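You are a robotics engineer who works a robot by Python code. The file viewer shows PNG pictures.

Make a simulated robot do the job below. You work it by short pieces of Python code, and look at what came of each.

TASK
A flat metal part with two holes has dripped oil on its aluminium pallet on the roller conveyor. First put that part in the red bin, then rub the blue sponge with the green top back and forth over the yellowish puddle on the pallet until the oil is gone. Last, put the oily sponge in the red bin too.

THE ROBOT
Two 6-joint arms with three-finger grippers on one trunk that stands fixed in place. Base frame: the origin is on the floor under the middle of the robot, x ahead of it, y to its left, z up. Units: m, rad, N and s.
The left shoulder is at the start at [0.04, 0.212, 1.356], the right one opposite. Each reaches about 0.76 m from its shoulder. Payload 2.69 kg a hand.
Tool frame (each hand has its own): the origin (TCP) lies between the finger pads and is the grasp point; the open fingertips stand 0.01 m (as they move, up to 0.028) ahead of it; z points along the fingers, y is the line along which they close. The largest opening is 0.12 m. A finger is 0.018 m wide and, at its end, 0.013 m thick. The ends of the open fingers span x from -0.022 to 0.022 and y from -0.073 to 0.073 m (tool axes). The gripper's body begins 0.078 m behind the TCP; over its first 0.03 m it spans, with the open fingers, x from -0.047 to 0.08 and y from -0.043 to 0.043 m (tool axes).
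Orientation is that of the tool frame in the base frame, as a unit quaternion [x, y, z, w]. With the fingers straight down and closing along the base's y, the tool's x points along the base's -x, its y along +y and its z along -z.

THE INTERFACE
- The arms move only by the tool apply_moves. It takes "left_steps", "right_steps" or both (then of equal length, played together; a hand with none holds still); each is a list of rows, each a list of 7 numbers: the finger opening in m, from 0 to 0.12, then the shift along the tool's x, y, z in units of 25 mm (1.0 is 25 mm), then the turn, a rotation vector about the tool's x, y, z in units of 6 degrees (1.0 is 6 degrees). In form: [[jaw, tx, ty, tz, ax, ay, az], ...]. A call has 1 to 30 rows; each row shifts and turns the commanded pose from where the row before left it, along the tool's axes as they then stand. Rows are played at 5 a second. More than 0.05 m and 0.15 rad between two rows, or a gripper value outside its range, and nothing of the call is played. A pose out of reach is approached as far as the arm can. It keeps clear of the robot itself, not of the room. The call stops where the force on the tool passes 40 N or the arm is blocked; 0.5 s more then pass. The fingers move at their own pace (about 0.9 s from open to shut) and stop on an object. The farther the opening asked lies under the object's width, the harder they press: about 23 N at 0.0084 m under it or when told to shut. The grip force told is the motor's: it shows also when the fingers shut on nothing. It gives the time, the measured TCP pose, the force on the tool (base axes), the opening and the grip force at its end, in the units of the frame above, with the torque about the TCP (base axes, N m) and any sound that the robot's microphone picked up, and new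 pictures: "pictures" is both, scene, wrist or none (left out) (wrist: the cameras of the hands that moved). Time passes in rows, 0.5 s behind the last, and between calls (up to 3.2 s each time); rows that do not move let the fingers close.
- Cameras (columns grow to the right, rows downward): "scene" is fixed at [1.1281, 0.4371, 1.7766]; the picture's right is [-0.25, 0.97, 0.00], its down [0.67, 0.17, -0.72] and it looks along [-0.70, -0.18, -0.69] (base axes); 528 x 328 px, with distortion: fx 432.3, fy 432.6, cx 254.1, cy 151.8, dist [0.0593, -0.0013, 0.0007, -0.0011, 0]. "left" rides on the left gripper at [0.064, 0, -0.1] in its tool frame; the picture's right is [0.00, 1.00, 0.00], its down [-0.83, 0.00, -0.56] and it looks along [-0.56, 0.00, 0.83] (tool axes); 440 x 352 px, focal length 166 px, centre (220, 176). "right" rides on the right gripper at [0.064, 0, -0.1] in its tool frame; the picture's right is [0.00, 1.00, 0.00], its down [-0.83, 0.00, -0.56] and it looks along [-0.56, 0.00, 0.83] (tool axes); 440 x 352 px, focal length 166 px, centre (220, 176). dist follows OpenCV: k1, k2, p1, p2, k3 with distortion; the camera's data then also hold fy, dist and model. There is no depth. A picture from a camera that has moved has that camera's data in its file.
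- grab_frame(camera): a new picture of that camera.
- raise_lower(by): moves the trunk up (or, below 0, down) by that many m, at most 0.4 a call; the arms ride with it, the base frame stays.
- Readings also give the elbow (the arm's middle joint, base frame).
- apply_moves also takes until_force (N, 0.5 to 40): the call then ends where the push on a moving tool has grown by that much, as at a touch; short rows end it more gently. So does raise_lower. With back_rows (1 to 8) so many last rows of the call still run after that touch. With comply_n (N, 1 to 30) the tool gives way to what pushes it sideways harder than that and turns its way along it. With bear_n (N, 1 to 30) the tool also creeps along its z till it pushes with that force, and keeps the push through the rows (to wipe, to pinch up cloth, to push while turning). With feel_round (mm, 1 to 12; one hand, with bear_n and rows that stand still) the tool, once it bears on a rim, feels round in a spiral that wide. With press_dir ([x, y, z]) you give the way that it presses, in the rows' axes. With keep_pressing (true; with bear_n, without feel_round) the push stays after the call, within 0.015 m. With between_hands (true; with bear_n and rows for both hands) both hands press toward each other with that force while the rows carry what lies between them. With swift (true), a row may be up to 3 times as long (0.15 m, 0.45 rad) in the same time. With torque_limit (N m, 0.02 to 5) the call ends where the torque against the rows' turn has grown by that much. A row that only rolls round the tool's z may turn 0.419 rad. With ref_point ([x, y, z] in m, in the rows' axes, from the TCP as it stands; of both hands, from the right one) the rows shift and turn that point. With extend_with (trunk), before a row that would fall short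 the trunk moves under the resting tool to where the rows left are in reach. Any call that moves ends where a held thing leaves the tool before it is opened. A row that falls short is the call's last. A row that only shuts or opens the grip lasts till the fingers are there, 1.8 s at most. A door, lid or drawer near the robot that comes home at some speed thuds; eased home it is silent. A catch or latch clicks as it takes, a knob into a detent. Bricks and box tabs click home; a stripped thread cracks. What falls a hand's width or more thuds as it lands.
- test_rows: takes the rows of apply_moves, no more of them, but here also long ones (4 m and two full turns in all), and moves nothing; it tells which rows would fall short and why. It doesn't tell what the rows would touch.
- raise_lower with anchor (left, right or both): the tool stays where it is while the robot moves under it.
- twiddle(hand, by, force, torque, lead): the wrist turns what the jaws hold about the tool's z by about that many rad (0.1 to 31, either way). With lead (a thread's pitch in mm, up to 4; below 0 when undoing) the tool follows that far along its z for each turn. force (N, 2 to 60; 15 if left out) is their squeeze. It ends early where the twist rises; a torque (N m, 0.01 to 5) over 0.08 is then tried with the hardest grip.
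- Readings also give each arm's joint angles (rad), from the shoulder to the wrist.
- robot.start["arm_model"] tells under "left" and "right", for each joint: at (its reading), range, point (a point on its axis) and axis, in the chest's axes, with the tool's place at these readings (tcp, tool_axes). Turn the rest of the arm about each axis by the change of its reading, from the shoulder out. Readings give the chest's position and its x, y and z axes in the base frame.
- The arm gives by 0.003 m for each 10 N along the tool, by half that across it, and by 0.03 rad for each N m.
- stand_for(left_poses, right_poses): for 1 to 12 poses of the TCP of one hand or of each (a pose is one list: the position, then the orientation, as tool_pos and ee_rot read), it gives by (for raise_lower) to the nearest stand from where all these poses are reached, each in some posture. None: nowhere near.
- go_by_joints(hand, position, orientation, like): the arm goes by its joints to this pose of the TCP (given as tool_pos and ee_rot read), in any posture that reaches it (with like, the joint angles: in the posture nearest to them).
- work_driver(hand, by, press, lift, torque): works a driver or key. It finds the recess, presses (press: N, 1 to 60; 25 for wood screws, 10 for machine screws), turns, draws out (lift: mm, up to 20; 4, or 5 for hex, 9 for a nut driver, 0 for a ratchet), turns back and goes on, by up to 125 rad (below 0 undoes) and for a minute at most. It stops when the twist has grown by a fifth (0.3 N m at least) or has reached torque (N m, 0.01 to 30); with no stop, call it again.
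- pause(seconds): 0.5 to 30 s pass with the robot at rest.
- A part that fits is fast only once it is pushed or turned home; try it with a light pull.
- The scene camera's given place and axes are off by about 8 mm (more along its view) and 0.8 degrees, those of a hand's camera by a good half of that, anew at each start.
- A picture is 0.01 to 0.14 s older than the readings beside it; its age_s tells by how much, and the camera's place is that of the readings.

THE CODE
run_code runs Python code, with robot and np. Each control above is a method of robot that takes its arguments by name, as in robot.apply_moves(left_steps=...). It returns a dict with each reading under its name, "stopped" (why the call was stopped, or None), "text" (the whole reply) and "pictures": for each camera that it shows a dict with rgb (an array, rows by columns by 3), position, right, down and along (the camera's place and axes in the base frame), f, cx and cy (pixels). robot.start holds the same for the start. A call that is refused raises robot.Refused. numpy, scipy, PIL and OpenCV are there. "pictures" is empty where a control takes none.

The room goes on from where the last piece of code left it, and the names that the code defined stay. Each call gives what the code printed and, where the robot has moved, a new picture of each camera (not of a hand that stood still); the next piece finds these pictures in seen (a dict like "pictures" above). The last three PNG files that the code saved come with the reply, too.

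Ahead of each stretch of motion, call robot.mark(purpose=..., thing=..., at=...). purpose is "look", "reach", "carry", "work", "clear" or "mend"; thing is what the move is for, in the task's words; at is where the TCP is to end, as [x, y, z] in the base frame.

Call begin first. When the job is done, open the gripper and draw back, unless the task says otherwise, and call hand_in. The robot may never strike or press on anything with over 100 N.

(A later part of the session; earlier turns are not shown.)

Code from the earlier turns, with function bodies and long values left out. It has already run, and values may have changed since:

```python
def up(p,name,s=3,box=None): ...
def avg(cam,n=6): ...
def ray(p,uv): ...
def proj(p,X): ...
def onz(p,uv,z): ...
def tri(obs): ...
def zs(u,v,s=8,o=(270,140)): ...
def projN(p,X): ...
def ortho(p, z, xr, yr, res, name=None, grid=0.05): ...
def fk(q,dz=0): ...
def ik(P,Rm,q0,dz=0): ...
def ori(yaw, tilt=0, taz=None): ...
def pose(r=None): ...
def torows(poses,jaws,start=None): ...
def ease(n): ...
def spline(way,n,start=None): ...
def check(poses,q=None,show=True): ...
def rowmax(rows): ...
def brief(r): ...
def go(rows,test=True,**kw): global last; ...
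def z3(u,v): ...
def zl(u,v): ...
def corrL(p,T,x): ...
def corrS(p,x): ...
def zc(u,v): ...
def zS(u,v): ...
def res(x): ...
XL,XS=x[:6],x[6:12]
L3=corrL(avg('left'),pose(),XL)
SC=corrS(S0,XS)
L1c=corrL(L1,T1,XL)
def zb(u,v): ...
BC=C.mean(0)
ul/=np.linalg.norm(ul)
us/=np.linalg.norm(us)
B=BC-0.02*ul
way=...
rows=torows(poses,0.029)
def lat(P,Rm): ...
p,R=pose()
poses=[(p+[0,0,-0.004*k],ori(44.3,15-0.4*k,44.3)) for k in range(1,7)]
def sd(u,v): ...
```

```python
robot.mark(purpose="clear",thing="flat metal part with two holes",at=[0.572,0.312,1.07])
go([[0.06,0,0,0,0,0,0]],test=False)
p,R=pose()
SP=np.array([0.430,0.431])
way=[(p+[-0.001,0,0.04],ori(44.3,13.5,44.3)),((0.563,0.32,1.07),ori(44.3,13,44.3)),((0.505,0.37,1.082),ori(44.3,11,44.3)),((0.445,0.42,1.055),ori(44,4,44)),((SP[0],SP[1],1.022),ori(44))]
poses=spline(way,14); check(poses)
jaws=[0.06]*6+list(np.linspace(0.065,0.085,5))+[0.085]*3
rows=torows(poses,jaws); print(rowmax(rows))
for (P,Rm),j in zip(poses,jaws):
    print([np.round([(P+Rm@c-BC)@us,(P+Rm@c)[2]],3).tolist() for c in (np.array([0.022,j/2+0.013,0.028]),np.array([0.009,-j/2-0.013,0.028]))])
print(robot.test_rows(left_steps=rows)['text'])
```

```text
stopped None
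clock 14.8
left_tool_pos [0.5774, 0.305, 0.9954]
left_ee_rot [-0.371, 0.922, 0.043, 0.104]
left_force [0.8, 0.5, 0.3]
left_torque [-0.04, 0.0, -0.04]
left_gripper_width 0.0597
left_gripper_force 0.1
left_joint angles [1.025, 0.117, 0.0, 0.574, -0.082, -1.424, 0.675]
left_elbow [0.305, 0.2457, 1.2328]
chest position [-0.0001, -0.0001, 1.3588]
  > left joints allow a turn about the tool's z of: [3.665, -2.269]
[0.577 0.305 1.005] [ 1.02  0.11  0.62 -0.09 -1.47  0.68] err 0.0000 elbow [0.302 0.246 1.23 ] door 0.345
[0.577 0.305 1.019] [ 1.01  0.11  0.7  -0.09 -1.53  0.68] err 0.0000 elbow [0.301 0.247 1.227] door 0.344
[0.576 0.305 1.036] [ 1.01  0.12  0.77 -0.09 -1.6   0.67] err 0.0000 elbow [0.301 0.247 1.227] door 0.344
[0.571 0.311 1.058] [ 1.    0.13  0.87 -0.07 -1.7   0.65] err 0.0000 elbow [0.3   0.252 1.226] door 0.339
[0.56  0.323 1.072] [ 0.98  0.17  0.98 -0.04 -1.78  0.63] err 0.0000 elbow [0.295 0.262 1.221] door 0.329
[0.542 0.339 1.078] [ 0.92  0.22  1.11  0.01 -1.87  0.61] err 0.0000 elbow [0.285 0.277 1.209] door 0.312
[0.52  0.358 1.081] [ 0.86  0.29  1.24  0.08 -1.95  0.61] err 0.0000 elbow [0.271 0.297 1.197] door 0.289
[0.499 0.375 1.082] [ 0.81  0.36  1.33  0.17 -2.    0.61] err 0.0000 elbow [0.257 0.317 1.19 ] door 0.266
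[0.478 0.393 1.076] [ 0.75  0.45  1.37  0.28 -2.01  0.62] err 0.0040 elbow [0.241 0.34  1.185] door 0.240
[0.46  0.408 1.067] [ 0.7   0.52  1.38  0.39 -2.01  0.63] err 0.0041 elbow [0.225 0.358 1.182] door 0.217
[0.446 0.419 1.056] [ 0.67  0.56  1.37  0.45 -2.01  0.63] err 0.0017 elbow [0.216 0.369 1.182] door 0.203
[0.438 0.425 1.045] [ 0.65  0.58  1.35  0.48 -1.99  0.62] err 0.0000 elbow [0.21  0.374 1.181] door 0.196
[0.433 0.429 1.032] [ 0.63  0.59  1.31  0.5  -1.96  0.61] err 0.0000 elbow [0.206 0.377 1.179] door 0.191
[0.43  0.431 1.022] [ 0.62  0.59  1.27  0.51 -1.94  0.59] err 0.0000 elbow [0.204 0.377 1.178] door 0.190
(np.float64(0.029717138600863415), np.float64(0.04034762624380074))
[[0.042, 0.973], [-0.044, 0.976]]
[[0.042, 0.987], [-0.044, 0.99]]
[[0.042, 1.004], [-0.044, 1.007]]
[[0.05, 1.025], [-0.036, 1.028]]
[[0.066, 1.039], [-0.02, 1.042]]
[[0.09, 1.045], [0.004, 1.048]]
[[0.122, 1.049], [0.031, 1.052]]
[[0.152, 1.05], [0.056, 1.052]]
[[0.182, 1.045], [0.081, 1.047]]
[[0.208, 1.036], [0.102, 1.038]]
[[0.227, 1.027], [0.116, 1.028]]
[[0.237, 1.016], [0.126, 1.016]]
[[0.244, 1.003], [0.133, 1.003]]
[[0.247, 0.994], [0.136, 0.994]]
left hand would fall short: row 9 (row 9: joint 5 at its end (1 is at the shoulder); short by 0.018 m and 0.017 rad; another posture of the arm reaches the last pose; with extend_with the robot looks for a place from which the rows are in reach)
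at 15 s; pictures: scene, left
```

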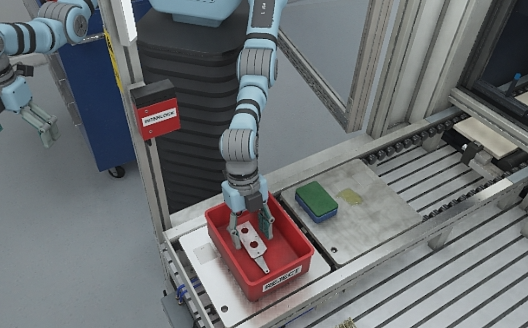

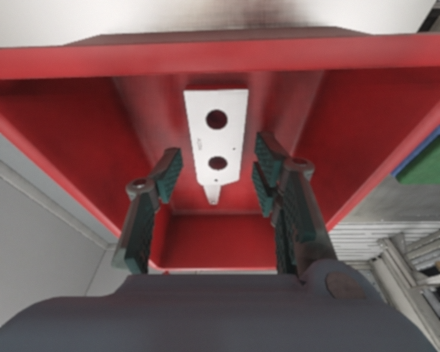

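```python
way=[(p+[0.0,0.001,0.042],ori(44.3,13.5,44.3)),((0.572,0.325,1.072),ori(44.3,14,44.3)),((0.522,0.387,1.08),ori(44.3,13,44.3)),((0.456,0.432,1.052),ori(44,6,44)),((SP[0],SP[1],1.018),ori(44))]
poses=spline(way,14); check(poses)
rows=torows(poses,jaws); print(rowmax(rows))
for (P,Rm),j in zip(poses,jaws):
    print([np.round([(P+Rm@c-BC)@us,(P+Rm@c)[2]],3).tolist() for c in (np.array([0.022,j/2+0.013,0.028]),np.array([0.009,-j/2-0.013,0.028]))])
robot.mark(purpose="reach",thing="blue sponge with the green top",at=[0.430,0.431,0.987])
if go(rows):
    T5=pose(); L5=corrL(avg('left'),T5,XL); up(L5,'a.png',3)
    ortho(L5,0.978,(0.34,0.54),(0.34,0.56),0.00025,'b.png',0.02)
    ortho(L5,0.95,(0.30,0.48),(0.42,0.62),0.00025,'c.png',0.02)
```

```text
[0.577 0.305 1.005] [ 1.02  0.11  0.62 -0.08 -1.47  0.68] err 0.0000 elbow [0.303 0.246 1.23 ] door 0.345
[0.577 0.305 1.02 ] [ 1.02  0.11  0.69 -0.08 -1.53  0.68] err 0.0000 elbow [0.302 0.247 1.229] door 0.344
[0.577 0.306 1.038] [ 1.02  0.12  0.76 -0.09 -1.59  0.67] err 0.0000 elbow [0.302 0.248 1.23 ] door 0.344
[0.575 0.314 1.061] [ 1.02  0.14  0.84 -0.08 -1.68  0.65] err 0.0000 elbow [0.302 0.253 1.231] door 0.341
[0.57  0.33  1.073] [ 1.02  0.17  0.9  -0.05 -1.73  0.62] err 0.0000 elbow [0.3   0.263 1.23 ] door 0.332
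[0.556 0.351 1.077] [ 0.97  0.23  1.01 -0.01 -1.79  0.59] err 0.0000 elbow [0.291 0.28  1.22 ] door 0.315
[0.535 0.375 1.08 ] [ 0.9   0.3   1.13  0.07 -1.86  0.58] err 0.0000 elbow [0.277 0.301 1.208] door 0.291
[0.514 0.394 1.079] [ 0.85  0.38  1.23  0.15 -1.91  0.57] err 0.0000 elbow [0.262 0.321 1.199] door 0.268
[0.492 0.413 1.073] [ 0.79  0.46  1.28  0.25 -1.93  0.57] err 0.0000 elbow [0.246 0.342 1.193] door 0.243
[0.472 0.427 1.062] [ 0.74  0.52  1.3   0.34 -1.94  0.58] err 0.0000 elbow [0.231 0.36  1.189] door 0.221
[0.456 0.432 1.052] [ 0.69  0.56  1.31  0.41 -1.95  0.59] err 0.0000 elbow [0.219 0.369 1.185] door 0.206
[0.444 0.432 1.039] [ 0.66  0.58  1.31  0.46 -1.95  0.6 ] err 0.0000 elbow [0.211 0.374 1.182] door 0.197
[0.435 0.432 1.027] [ 0.63  0.59  1.29  0.49 -1.94  0.59] err 0.0000 elbow [0.206 0.376 1.179] door 0.192
[0.43  0.431 1.018] [ 0.62  0.59  1.27  0.51 -1.93  0.59] err 0.0000 elbow [0.204 0.376 1.177] door 0.189
(np.float64(0.03170327964909069), np.float64(0.043092796362282186))
[[0.042, 0.973], [-0.044, 0.976]]
[[0.042, 0.988], [-0.044, 0.991]]
[[0.042, 1.005], [-0.044, 1.008]]
[[0.05, 1.028], [-0.036, 1.031]]
[[0.064, 1.041], [-0.022, 1.044]]
[[0.09, 1.045], [0.004, 1.048]]
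[[0.124, 1.047], [0.033, 1.05]]
[[0.155, 1.047], [0.059, 1.05]]
[[0.186, 1.041], [0.085, 1.044]]
[[0.213, 1.031], [0.107, 1.033]]
[[0.23, 1.022], [0.119, 1.023]]
[[0.238, 1.01], [0.127, 1.011]]
[[0.244, 0.998], [0.133, 0.999]]
[[0.247, 0.99], [0.136, 0.99]]
stopped None
clock 18.0
left_tool_pos [0.4297, 0.4321, 1.0175]
left_ee_rot [-0.375, 0.927, 0.0, 0.0]
left_force [-0.1, 0.1, 0.2]
left_torque [0.01, 0.0, -0.03]
left_gripper_width 0.0851
left_gripper_force 0.1
left_joint angles [0.618, 0.597, 0.0, 1.267, 0.511, -1.929, 0.59]
left_elbow [0.2043, 0.3803, 1.1783]
chest position [-0.0002, 0.0002, 1.3588]
  > left joints allow a turn about the tool's z of: [3.491, -2.269]
at 18 s; pictures: scene, left, a.png, b.png, c.png
```

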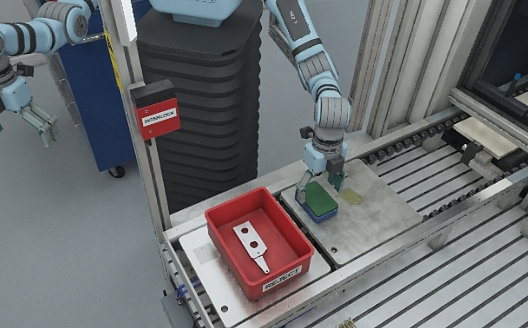

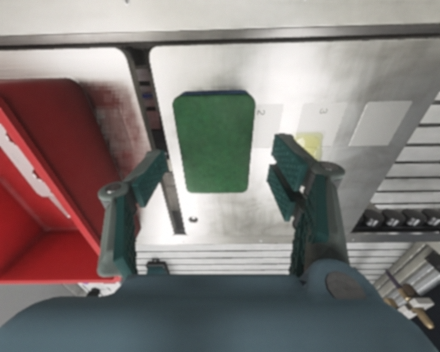

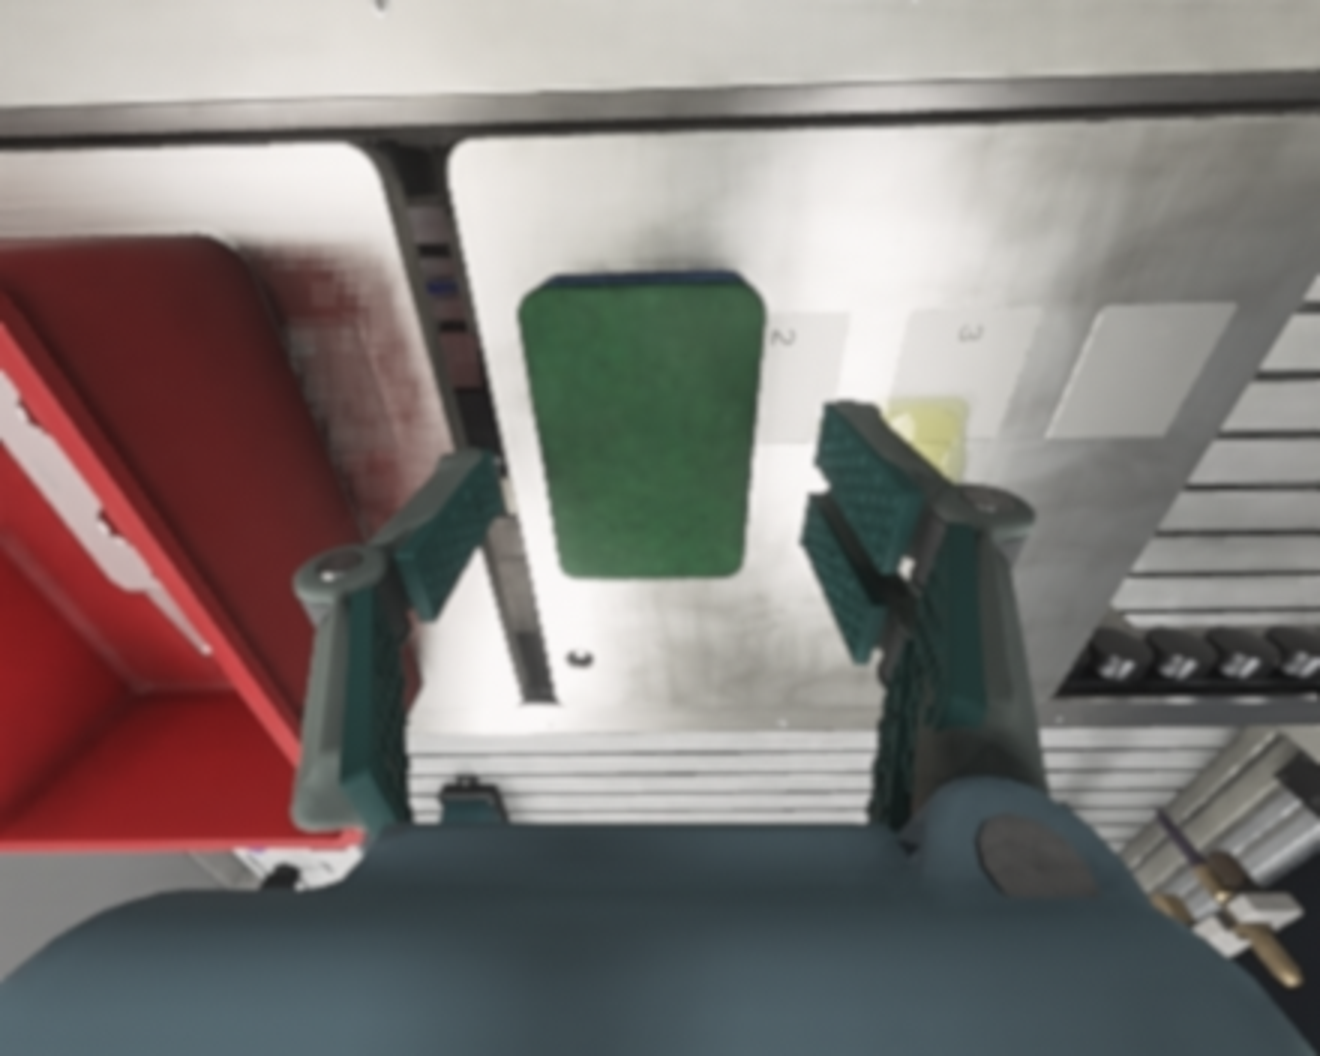

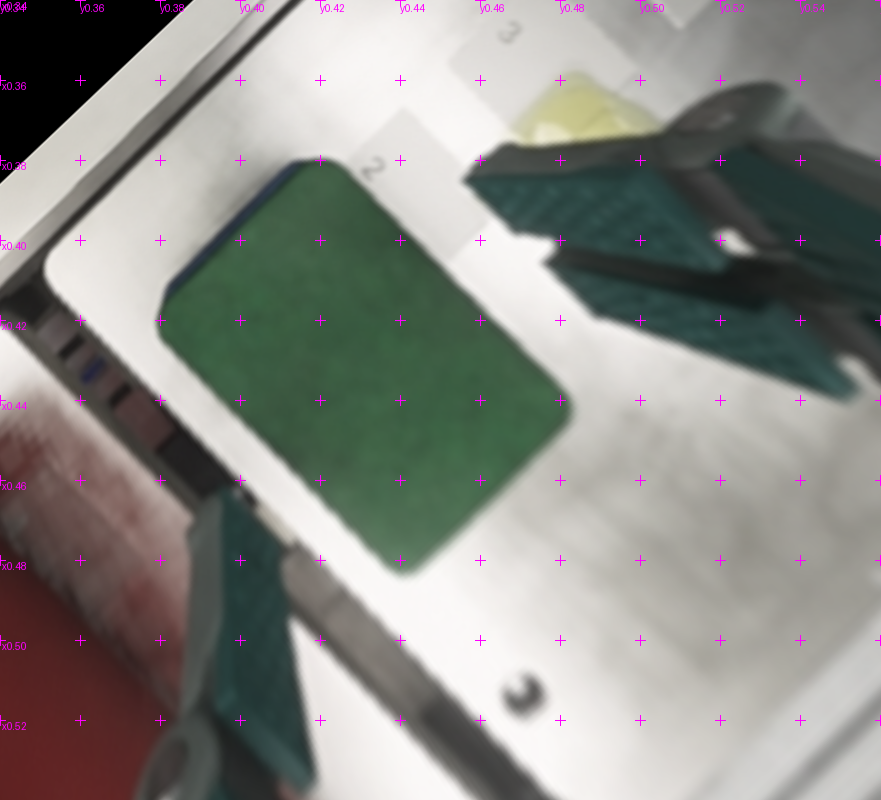

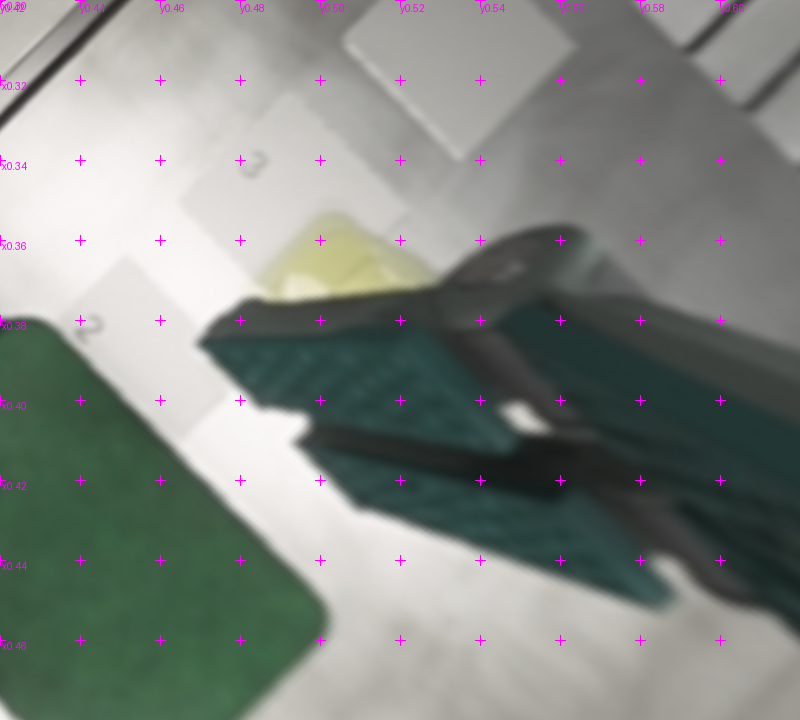

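```python
poses=spline([((0.431,0.431,0.9875),ori(44.3))],4)
rows=torows(poses,[0.085,0.085,0.083,0.08])+[[0.048,0,0,0,0,0,0]]
if go(rows):
    T6=pose(); L6=corrL(avg('left'),T6,XL); S6=corrS(avg('scene'),XS); up(L6,'a.png',3); up(S6,'b.png',8,(270,130,430,270))
```

```text
stopped None
clock 19.9
left_tool_pos [0.4309, 0.4303, 0.9899]
left_ee_rot [-0.38, 0.925, -0.001, 0.003]
left_force [0.1, 0.2, 2.8]
left_torque [-0.01, -0.01, -0.01]
left_gripper_width 0.0499
left_gripper_force 5.7
left_joint angles [0.59, 0.572, 0.0, 1.204, 0.487, -1.838, 0.576]
left_elbow [0.1988, 0.3716, 1.1698]
chest position [0.0007, -0.0005, 1.3586]
  > left joints allow a turn about the tool's z of: [3.491, -2.443]
at 20 s; pictures: scene, left, a.png, b.png
```

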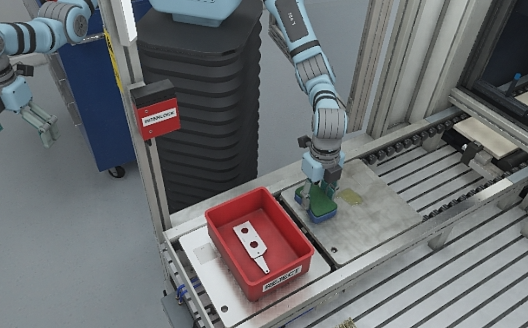

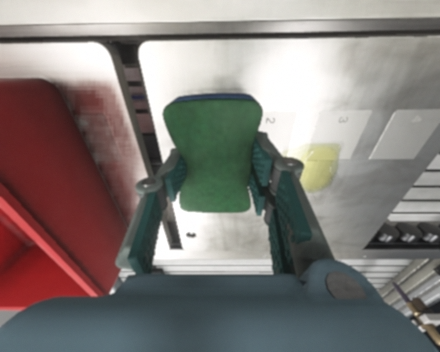

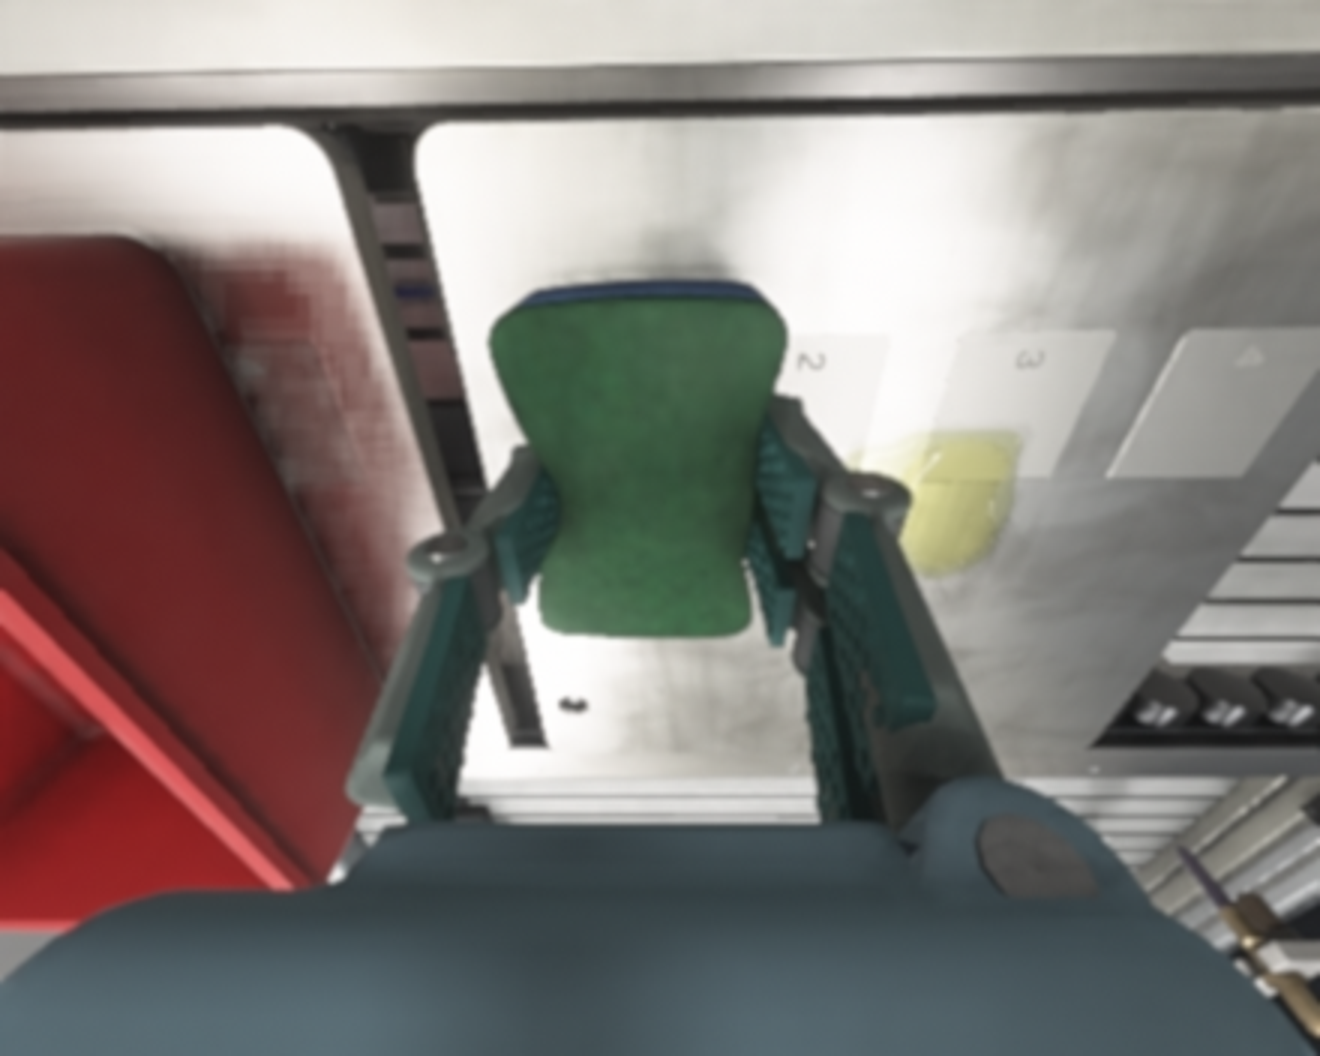

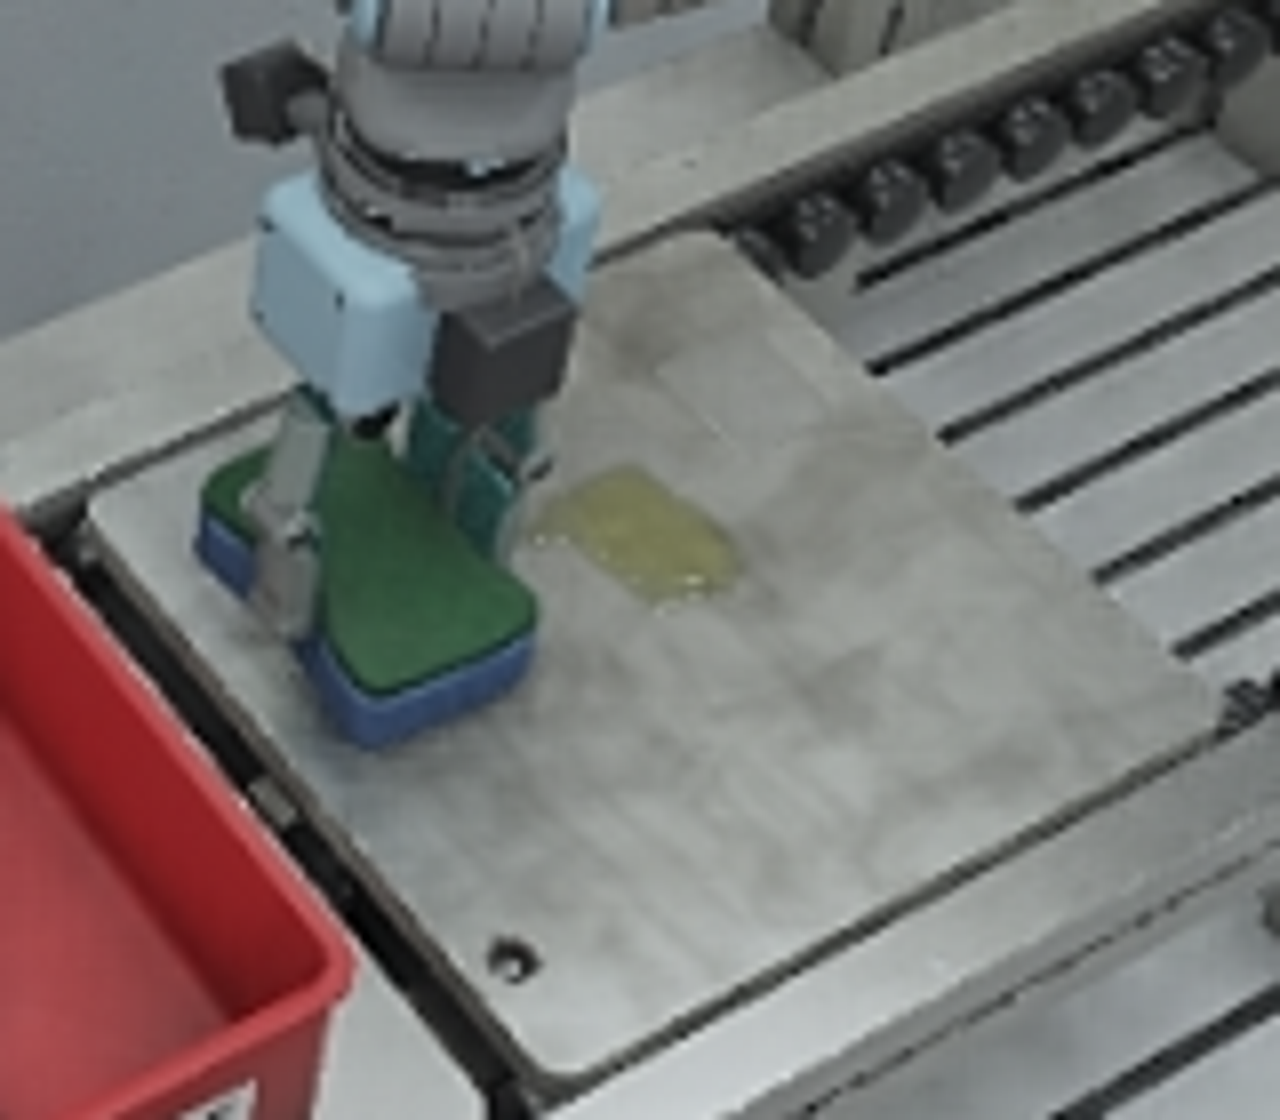

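```python
print([np.round([onz(L6,z3(*uv),0.95)@ul,onz(L6,z3(*uv),0.95)@us],4) for uv in [(925,432),(1020,432),(1010,520),(940,578),(850,462),(900,120),(1110,476),(1185,332)]])
print([np.round([onz(L3,proj(L3,np.array([a,b,0.95])),0.95)@ul,np.array([a,b,0.95])@us],4) for a,b in [(0.349,0.505),(0.386,0.475),(0.403,0.516),(0.385,0.54),(0.362,0.524)]])
print(pose()[0]@ul,pose()[0]@us)
robot.mark(purpose="reach",thing="blue sponge with the green top",at=[0.431,0.431,0.989])
go([[0.032,0,0,0,0,0,0]],test=False)
```

```text
[array([0.6022, 0.0869]), array([0.6021, 0.1142]), array([0.6323, 0.123 ]), array([0.6564, 0.1081]), array([0.6118, 0.0674]), array([0.5322, 0.0611]), array([0.6163, 0.147 ]), array([0.5747, 0.1454])]
[array([0.6024, 0.1195]), array([0.608 , 0.0722]), array([0.6487, 0.0898]), array([0.6526, 0.1196]), array([0.625 , 0.1241])]
0.6089147086125116 0.008899141640234172
stopped None
clock 21.0
left_tool_pos [0.4296, 0.4293, 0.9907]
left_ee_rot [-0.38, 0.925, -0.001, 0.001]
left_force [0.5, -0.1, 3.6]
left_torque [-0.05, 0.05, -0.01]
left_gripper_width 0.0356
left_gripper_force 10.6
left_joint angles [0.595, 0.569, 0.0, 1.201, 0.482, -1.845, 0.576]
left_elbow [0.2009, 0.368, 1.1705]
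chest position [0.0006, -0.0005, 1.3586]
  > left joints allow a turn about the tool's z of: [3.491, -2.443]
at 21 s; pictures: scene, left
```

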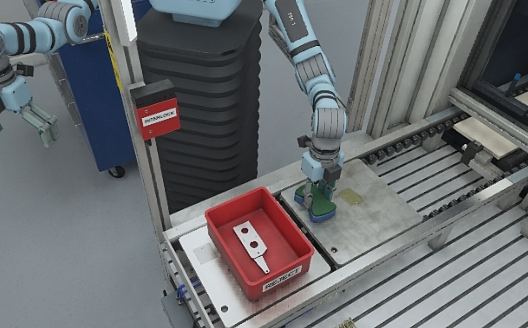

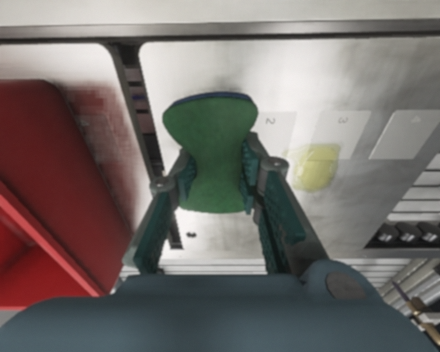

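```python
def W(a,b,z): 
    M=np.array([ul[:2],us[:2]]); return np.r_[np.linalg.solve(M,[a,b]),z]
p,R=pose()
way=[(W(0.611,0.016,1.007),ori(44.3)),(W(0.62,0.055,1.013),ori(44.3)),(W(0.628,0.092,1.006),ori(44.3)),(W(0.629,0.098,0.992),ori(44.3))]
poses=spline(way,7); check(poses); rows=torows(poses,0.032)
robot.mark(purpose="carry",thing="blue sponge with the green top",at=[float(v) for v in way[-1][0]])
if go(rows):
    L7=corrL(avg('left',3),pose(),XL); S7=corrS(avg('scene',3),XS); up(L7,'a.png',3); up(S7,'b.png',8,(270,130,430,270))
```

```text
[0.429 0.433 1.001] [ 0.6   0.58  1.23  0.5  -1.88  0.58] err 0.0000 elbow [0.2   0.375 1.172] door 0.187
[0.425 0.441 1.009] [ 0.6   0.61  1.24  0.52 -1.89  0.58] err 0.0000 elbow [0.198 0.382 1.177] door 0.182
[0.415 0.459 1.012] [ 0.58  0.67  1.25  0.58 -1.88  0.56] err 0.0000 elbow [0.188 0.395 1.181] door 0.167
[0.402 0.479 1.013] [ 0.54  0.73  1.24  0.64 -1.86  0.55] err 0.0000 elbow [0.176 0.409 1.187] door 0.150
[0.39  0.497 1.009] [ 0.51  0.78  1.22  0.69 -1.82  0.52] err 0.0000 elbow [0.166 0.42  1.191] door 0.136
[0.385 0.506 1.002] [ 0.49  0.8   1.19  0.7  -1.79  0.5 ] err 0.0000 elbow [0.161 0.424 1.192] door 0.130
[0.383 0.508 0.992] [ 0.48  0.8   1.17  0.7  -1.75  0.48] err 0.0000 elbow [0.159 0.423 1.19 ] door 0.130
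stopped None
clock 22.7
left_tool_pos [0.3829, 0.5105, 0.9934]
left_ee_rot [-0.375, 0.927, 0.0, 0.001]
left_force [1.4, -0.8, 3.9]
left_torque [-0.04, -0.02, 0.02]
left_gripper_width 0.0356
left_gripper_force 9.4
left_joint angles [0.492, 0.796, 0.0, 1.15, 0.695, -1.751, 0.468]
left_elbow [0.1593, 0.4231, 1.1904]
chest position [0.0002, -0.0005, 1.3586]
  > left joints allow a turn about the tool's z of: [3.491, -2.443]
at 23 s; pictures: scene, left, a.png, b.png
```

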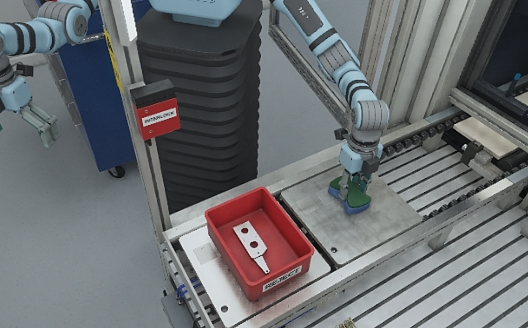

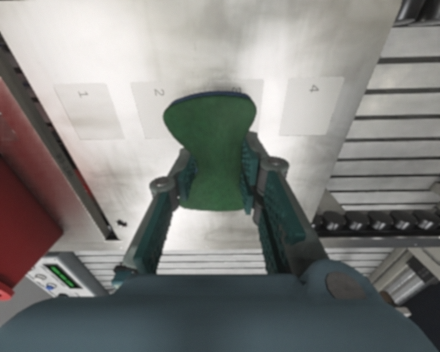

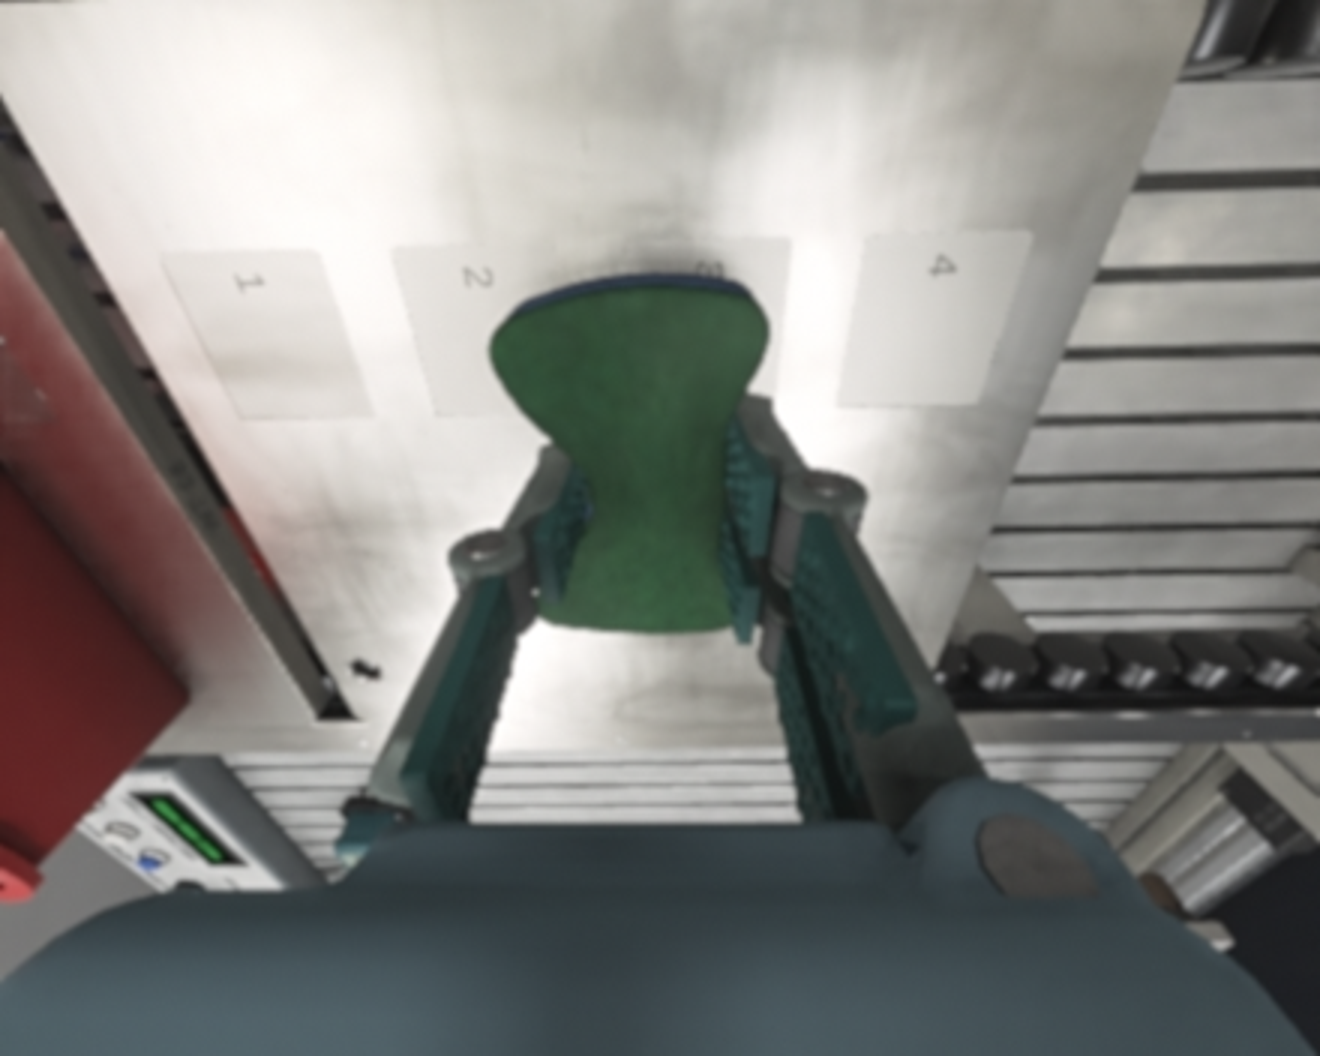

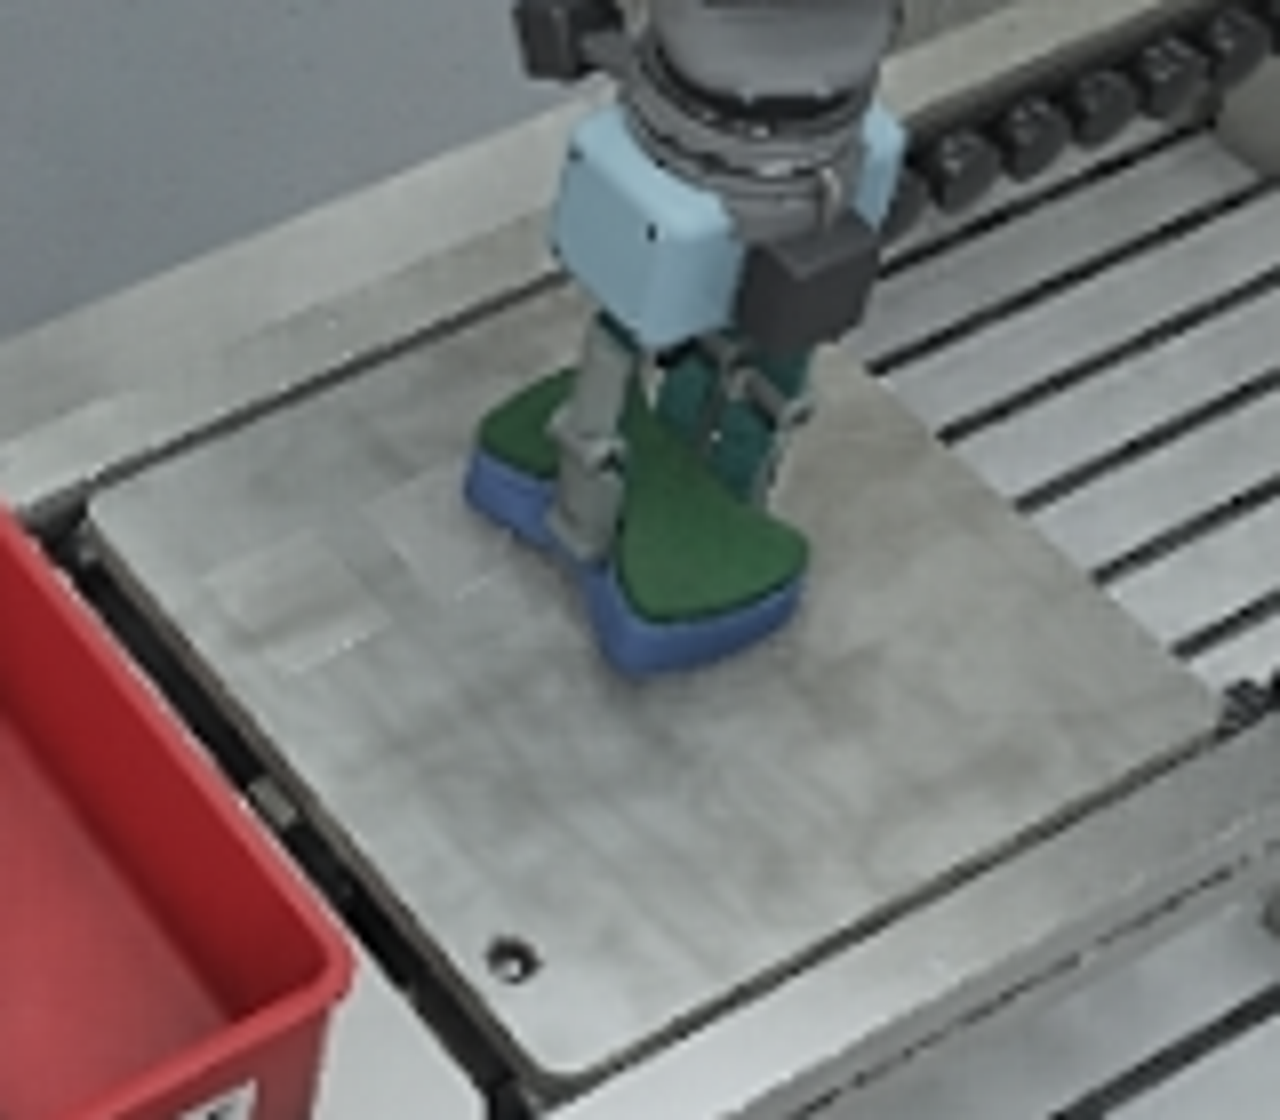

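```python
p,R=pose(); a0,b0=0.629,0.099
ks=np.arange(1,28)
aa=a0+0.038*np.sin(2*np.pi*ks/12)
bb=np.interp(ks,[0,3,9,15,21,27],[p@us,0.100,0.093,0.093,0.106,0.102])
poses=[(W(a,b,p[2]),R) for a,b in zip(aa,bb)]
rows=torows(poses,0.032); print(rowmax(rows))
robot.mark(purpose="work",thing="blue sponge over the yellowish puddle",at=[float(v) for v in poses[-1][0]])
if go(rows,bear_n=6):
    L8=corrL(avg('left',4),pose(),XL); S8=corrS(avg('scene',4),XS); up(L8,'a.png',3); up(S8,'b.png',8,(270,130,430,270))
```

```text
(np.float64(0.019128249179275407), np.float64(0.0))
stopped None
clock 28.6
left_tool_pos [0.4093, 0.5355, 0.9879]
left_ee_rot [-0.376, 0.927, -0.001, 0.0]
left_force [-2.0, -1.7, 5.6]
left_torque [-0.03, 0.06, -0.04]
left_gripper_width 0.0356
left_gripper_force 9.9
left_joint angles [0.733, 0.735, 0.0, 0.771, 0.524, -1.644, 0.267]
left_elbow [0.2071, 0.4087, 1.2149]
chest position [-0.0009, -0.0012, 1.359]
  > left joints allow a turn about the tool's z of: [3.142, -2.618]
at 29 s; pictures: scene, left, a.png, b.png
```

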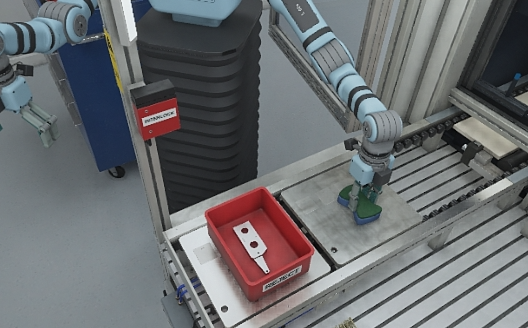

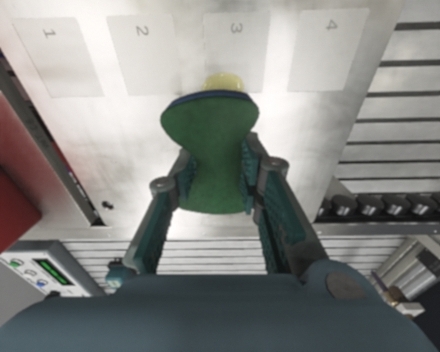

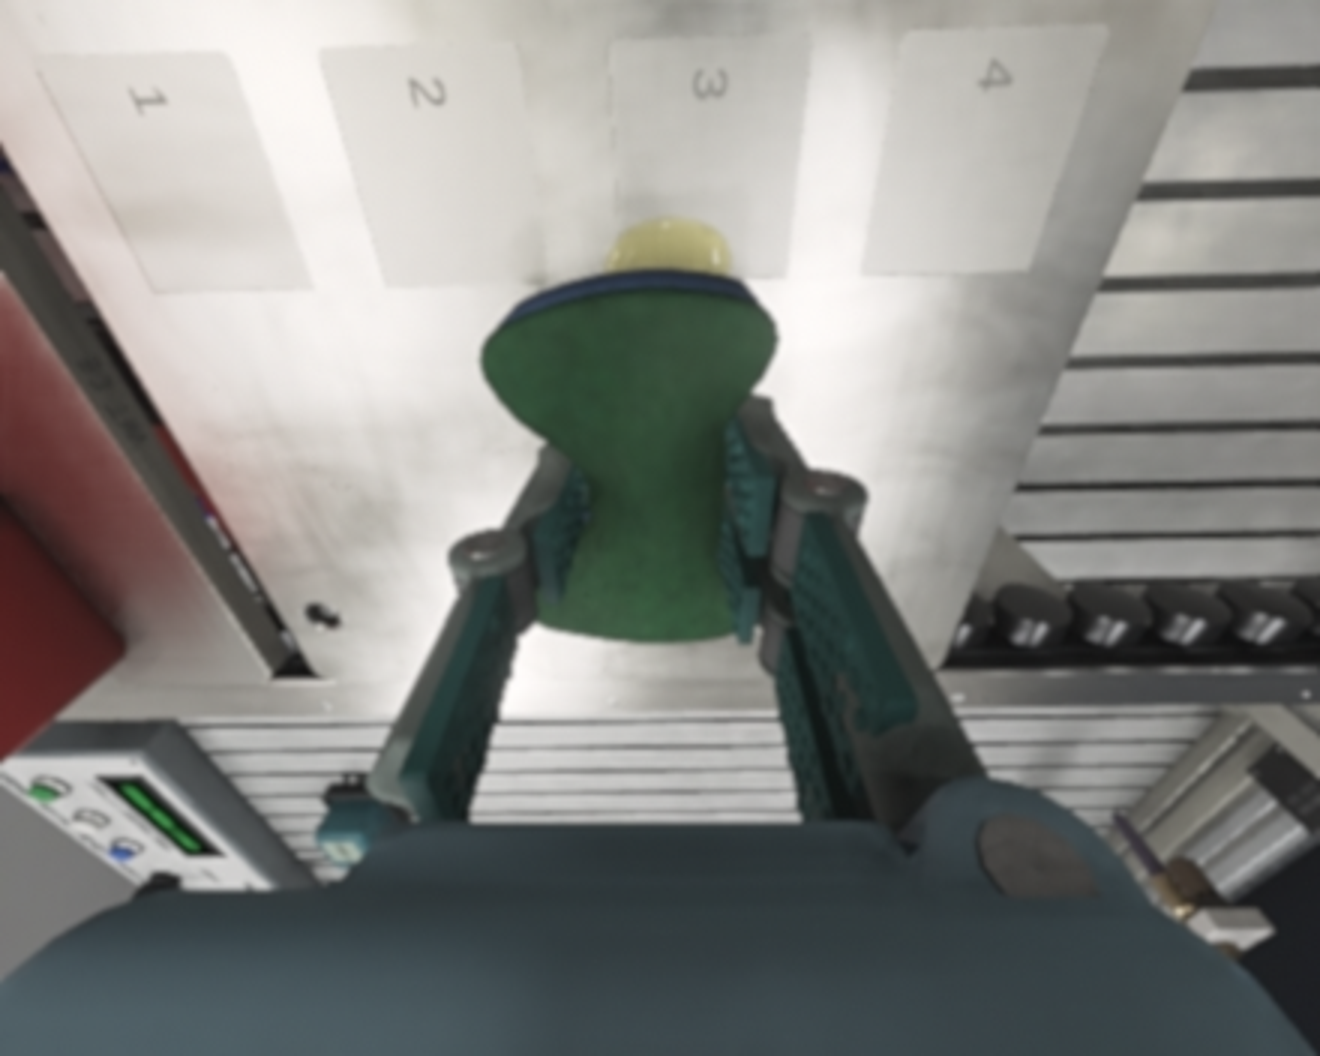

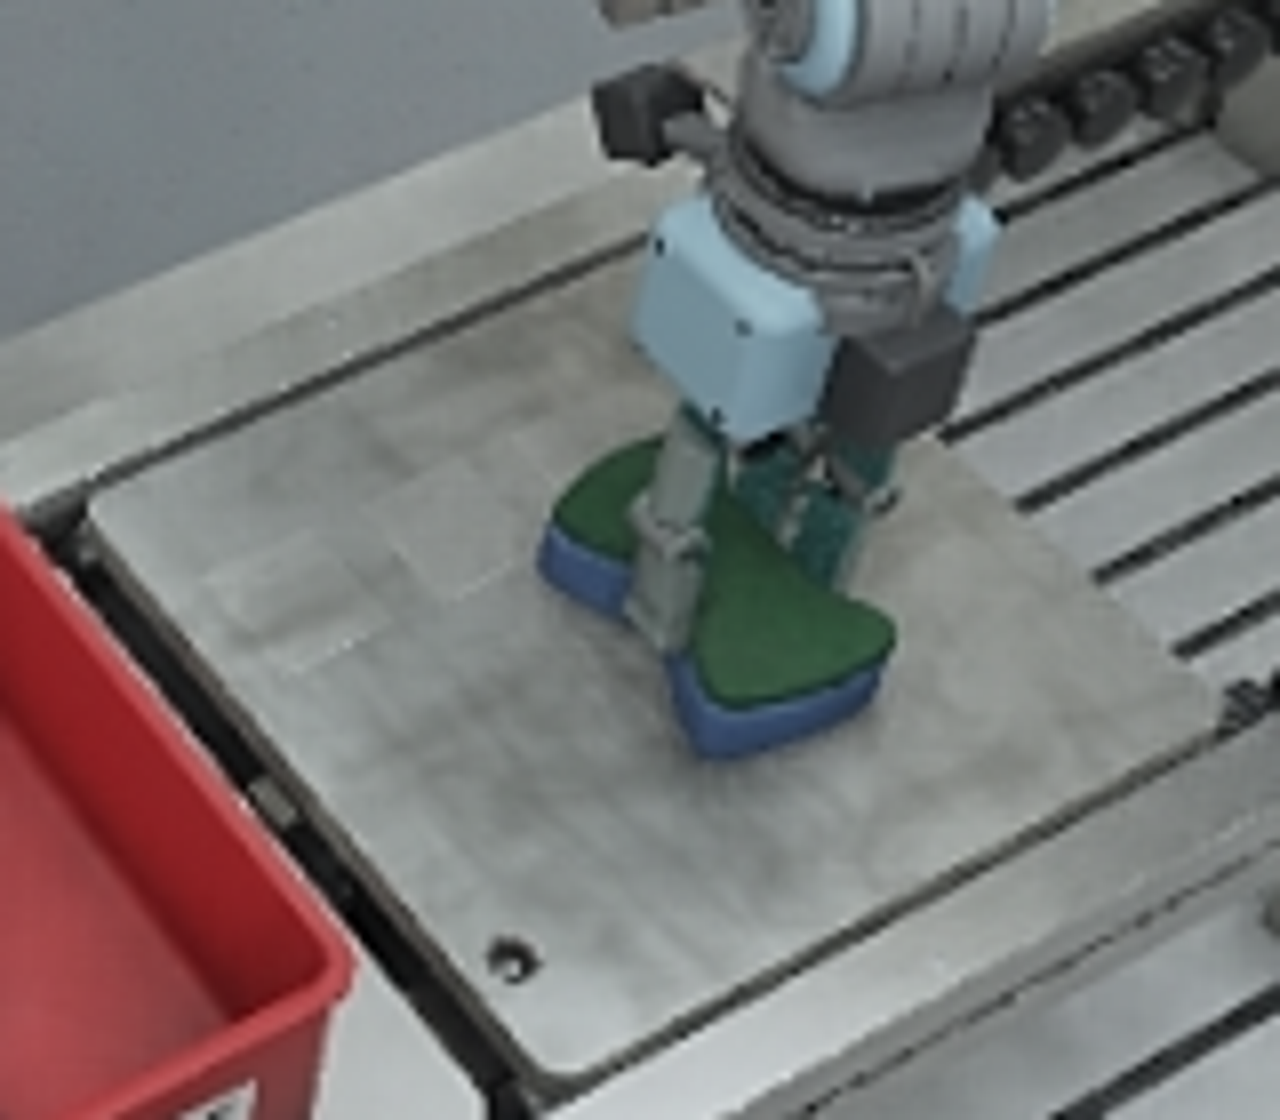

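```python
def rub(n,per,amp,bs,a0=0.629,force=7):
    p,R=pose(); ks=np.arange(1,n+1)
    s0=p@ul-a0
    aa=a0+np.interp(ks,[0,per/2,n],[s0,amp,amp])*np.cos(2*np.pi*ks/per)
    bb=np.interp(ks,np.linspace(0,n,len(bs)+1),[p@us]+list(bs))
    poses=[(W(a,b,p[2]),R) for a,b in zip(aa,bb)]
    rows=torows(poses,0.032); print(rowmax(rows))
    robot.mark(purpose="work",thing="blue sponge over the yellowish puddle",at=[float(v) for v in poses[-1][0]])
    return go(rows,bear_n=force)
if rub(30,10,0.042,[0.103,0.101,0.104,0.102,0.104,0.103]):
    L9=corrL(avg('left',4),pose(),XL); S9=corrS(avg('scene',4),XS); up(L9,'a.png',3); up(S9,'b.png',8,(270,130,430,270))
```

```text
(np.float64(0.025965842066819313), np.float64(0.0))
stopped None
clock 35.2
left_tool_pos [0.4091, 0.5408, 0.9859]
left_ee_rot [-0.376, 0.927, 0.001, 0.0]
left_force [-1.2, -1.5, 6.4]
left_torque [-0.11, 0.02, 0.02]
left_gripper_width 0.0356
left_gripper_force 10.1
left_joint angles [0.763, 0.733, 0.0, 0.712, 0.504, -1.616, 0.239]
left_elbow [0.2086, 0.4075, 1.22]
chest position [-0.0011, -0.0014, 1.359]
  > left joints allow a turn about the tool's z of: [3.142, -2.618]
at 35 s; pictures: scene, left, a.png, b.png
```

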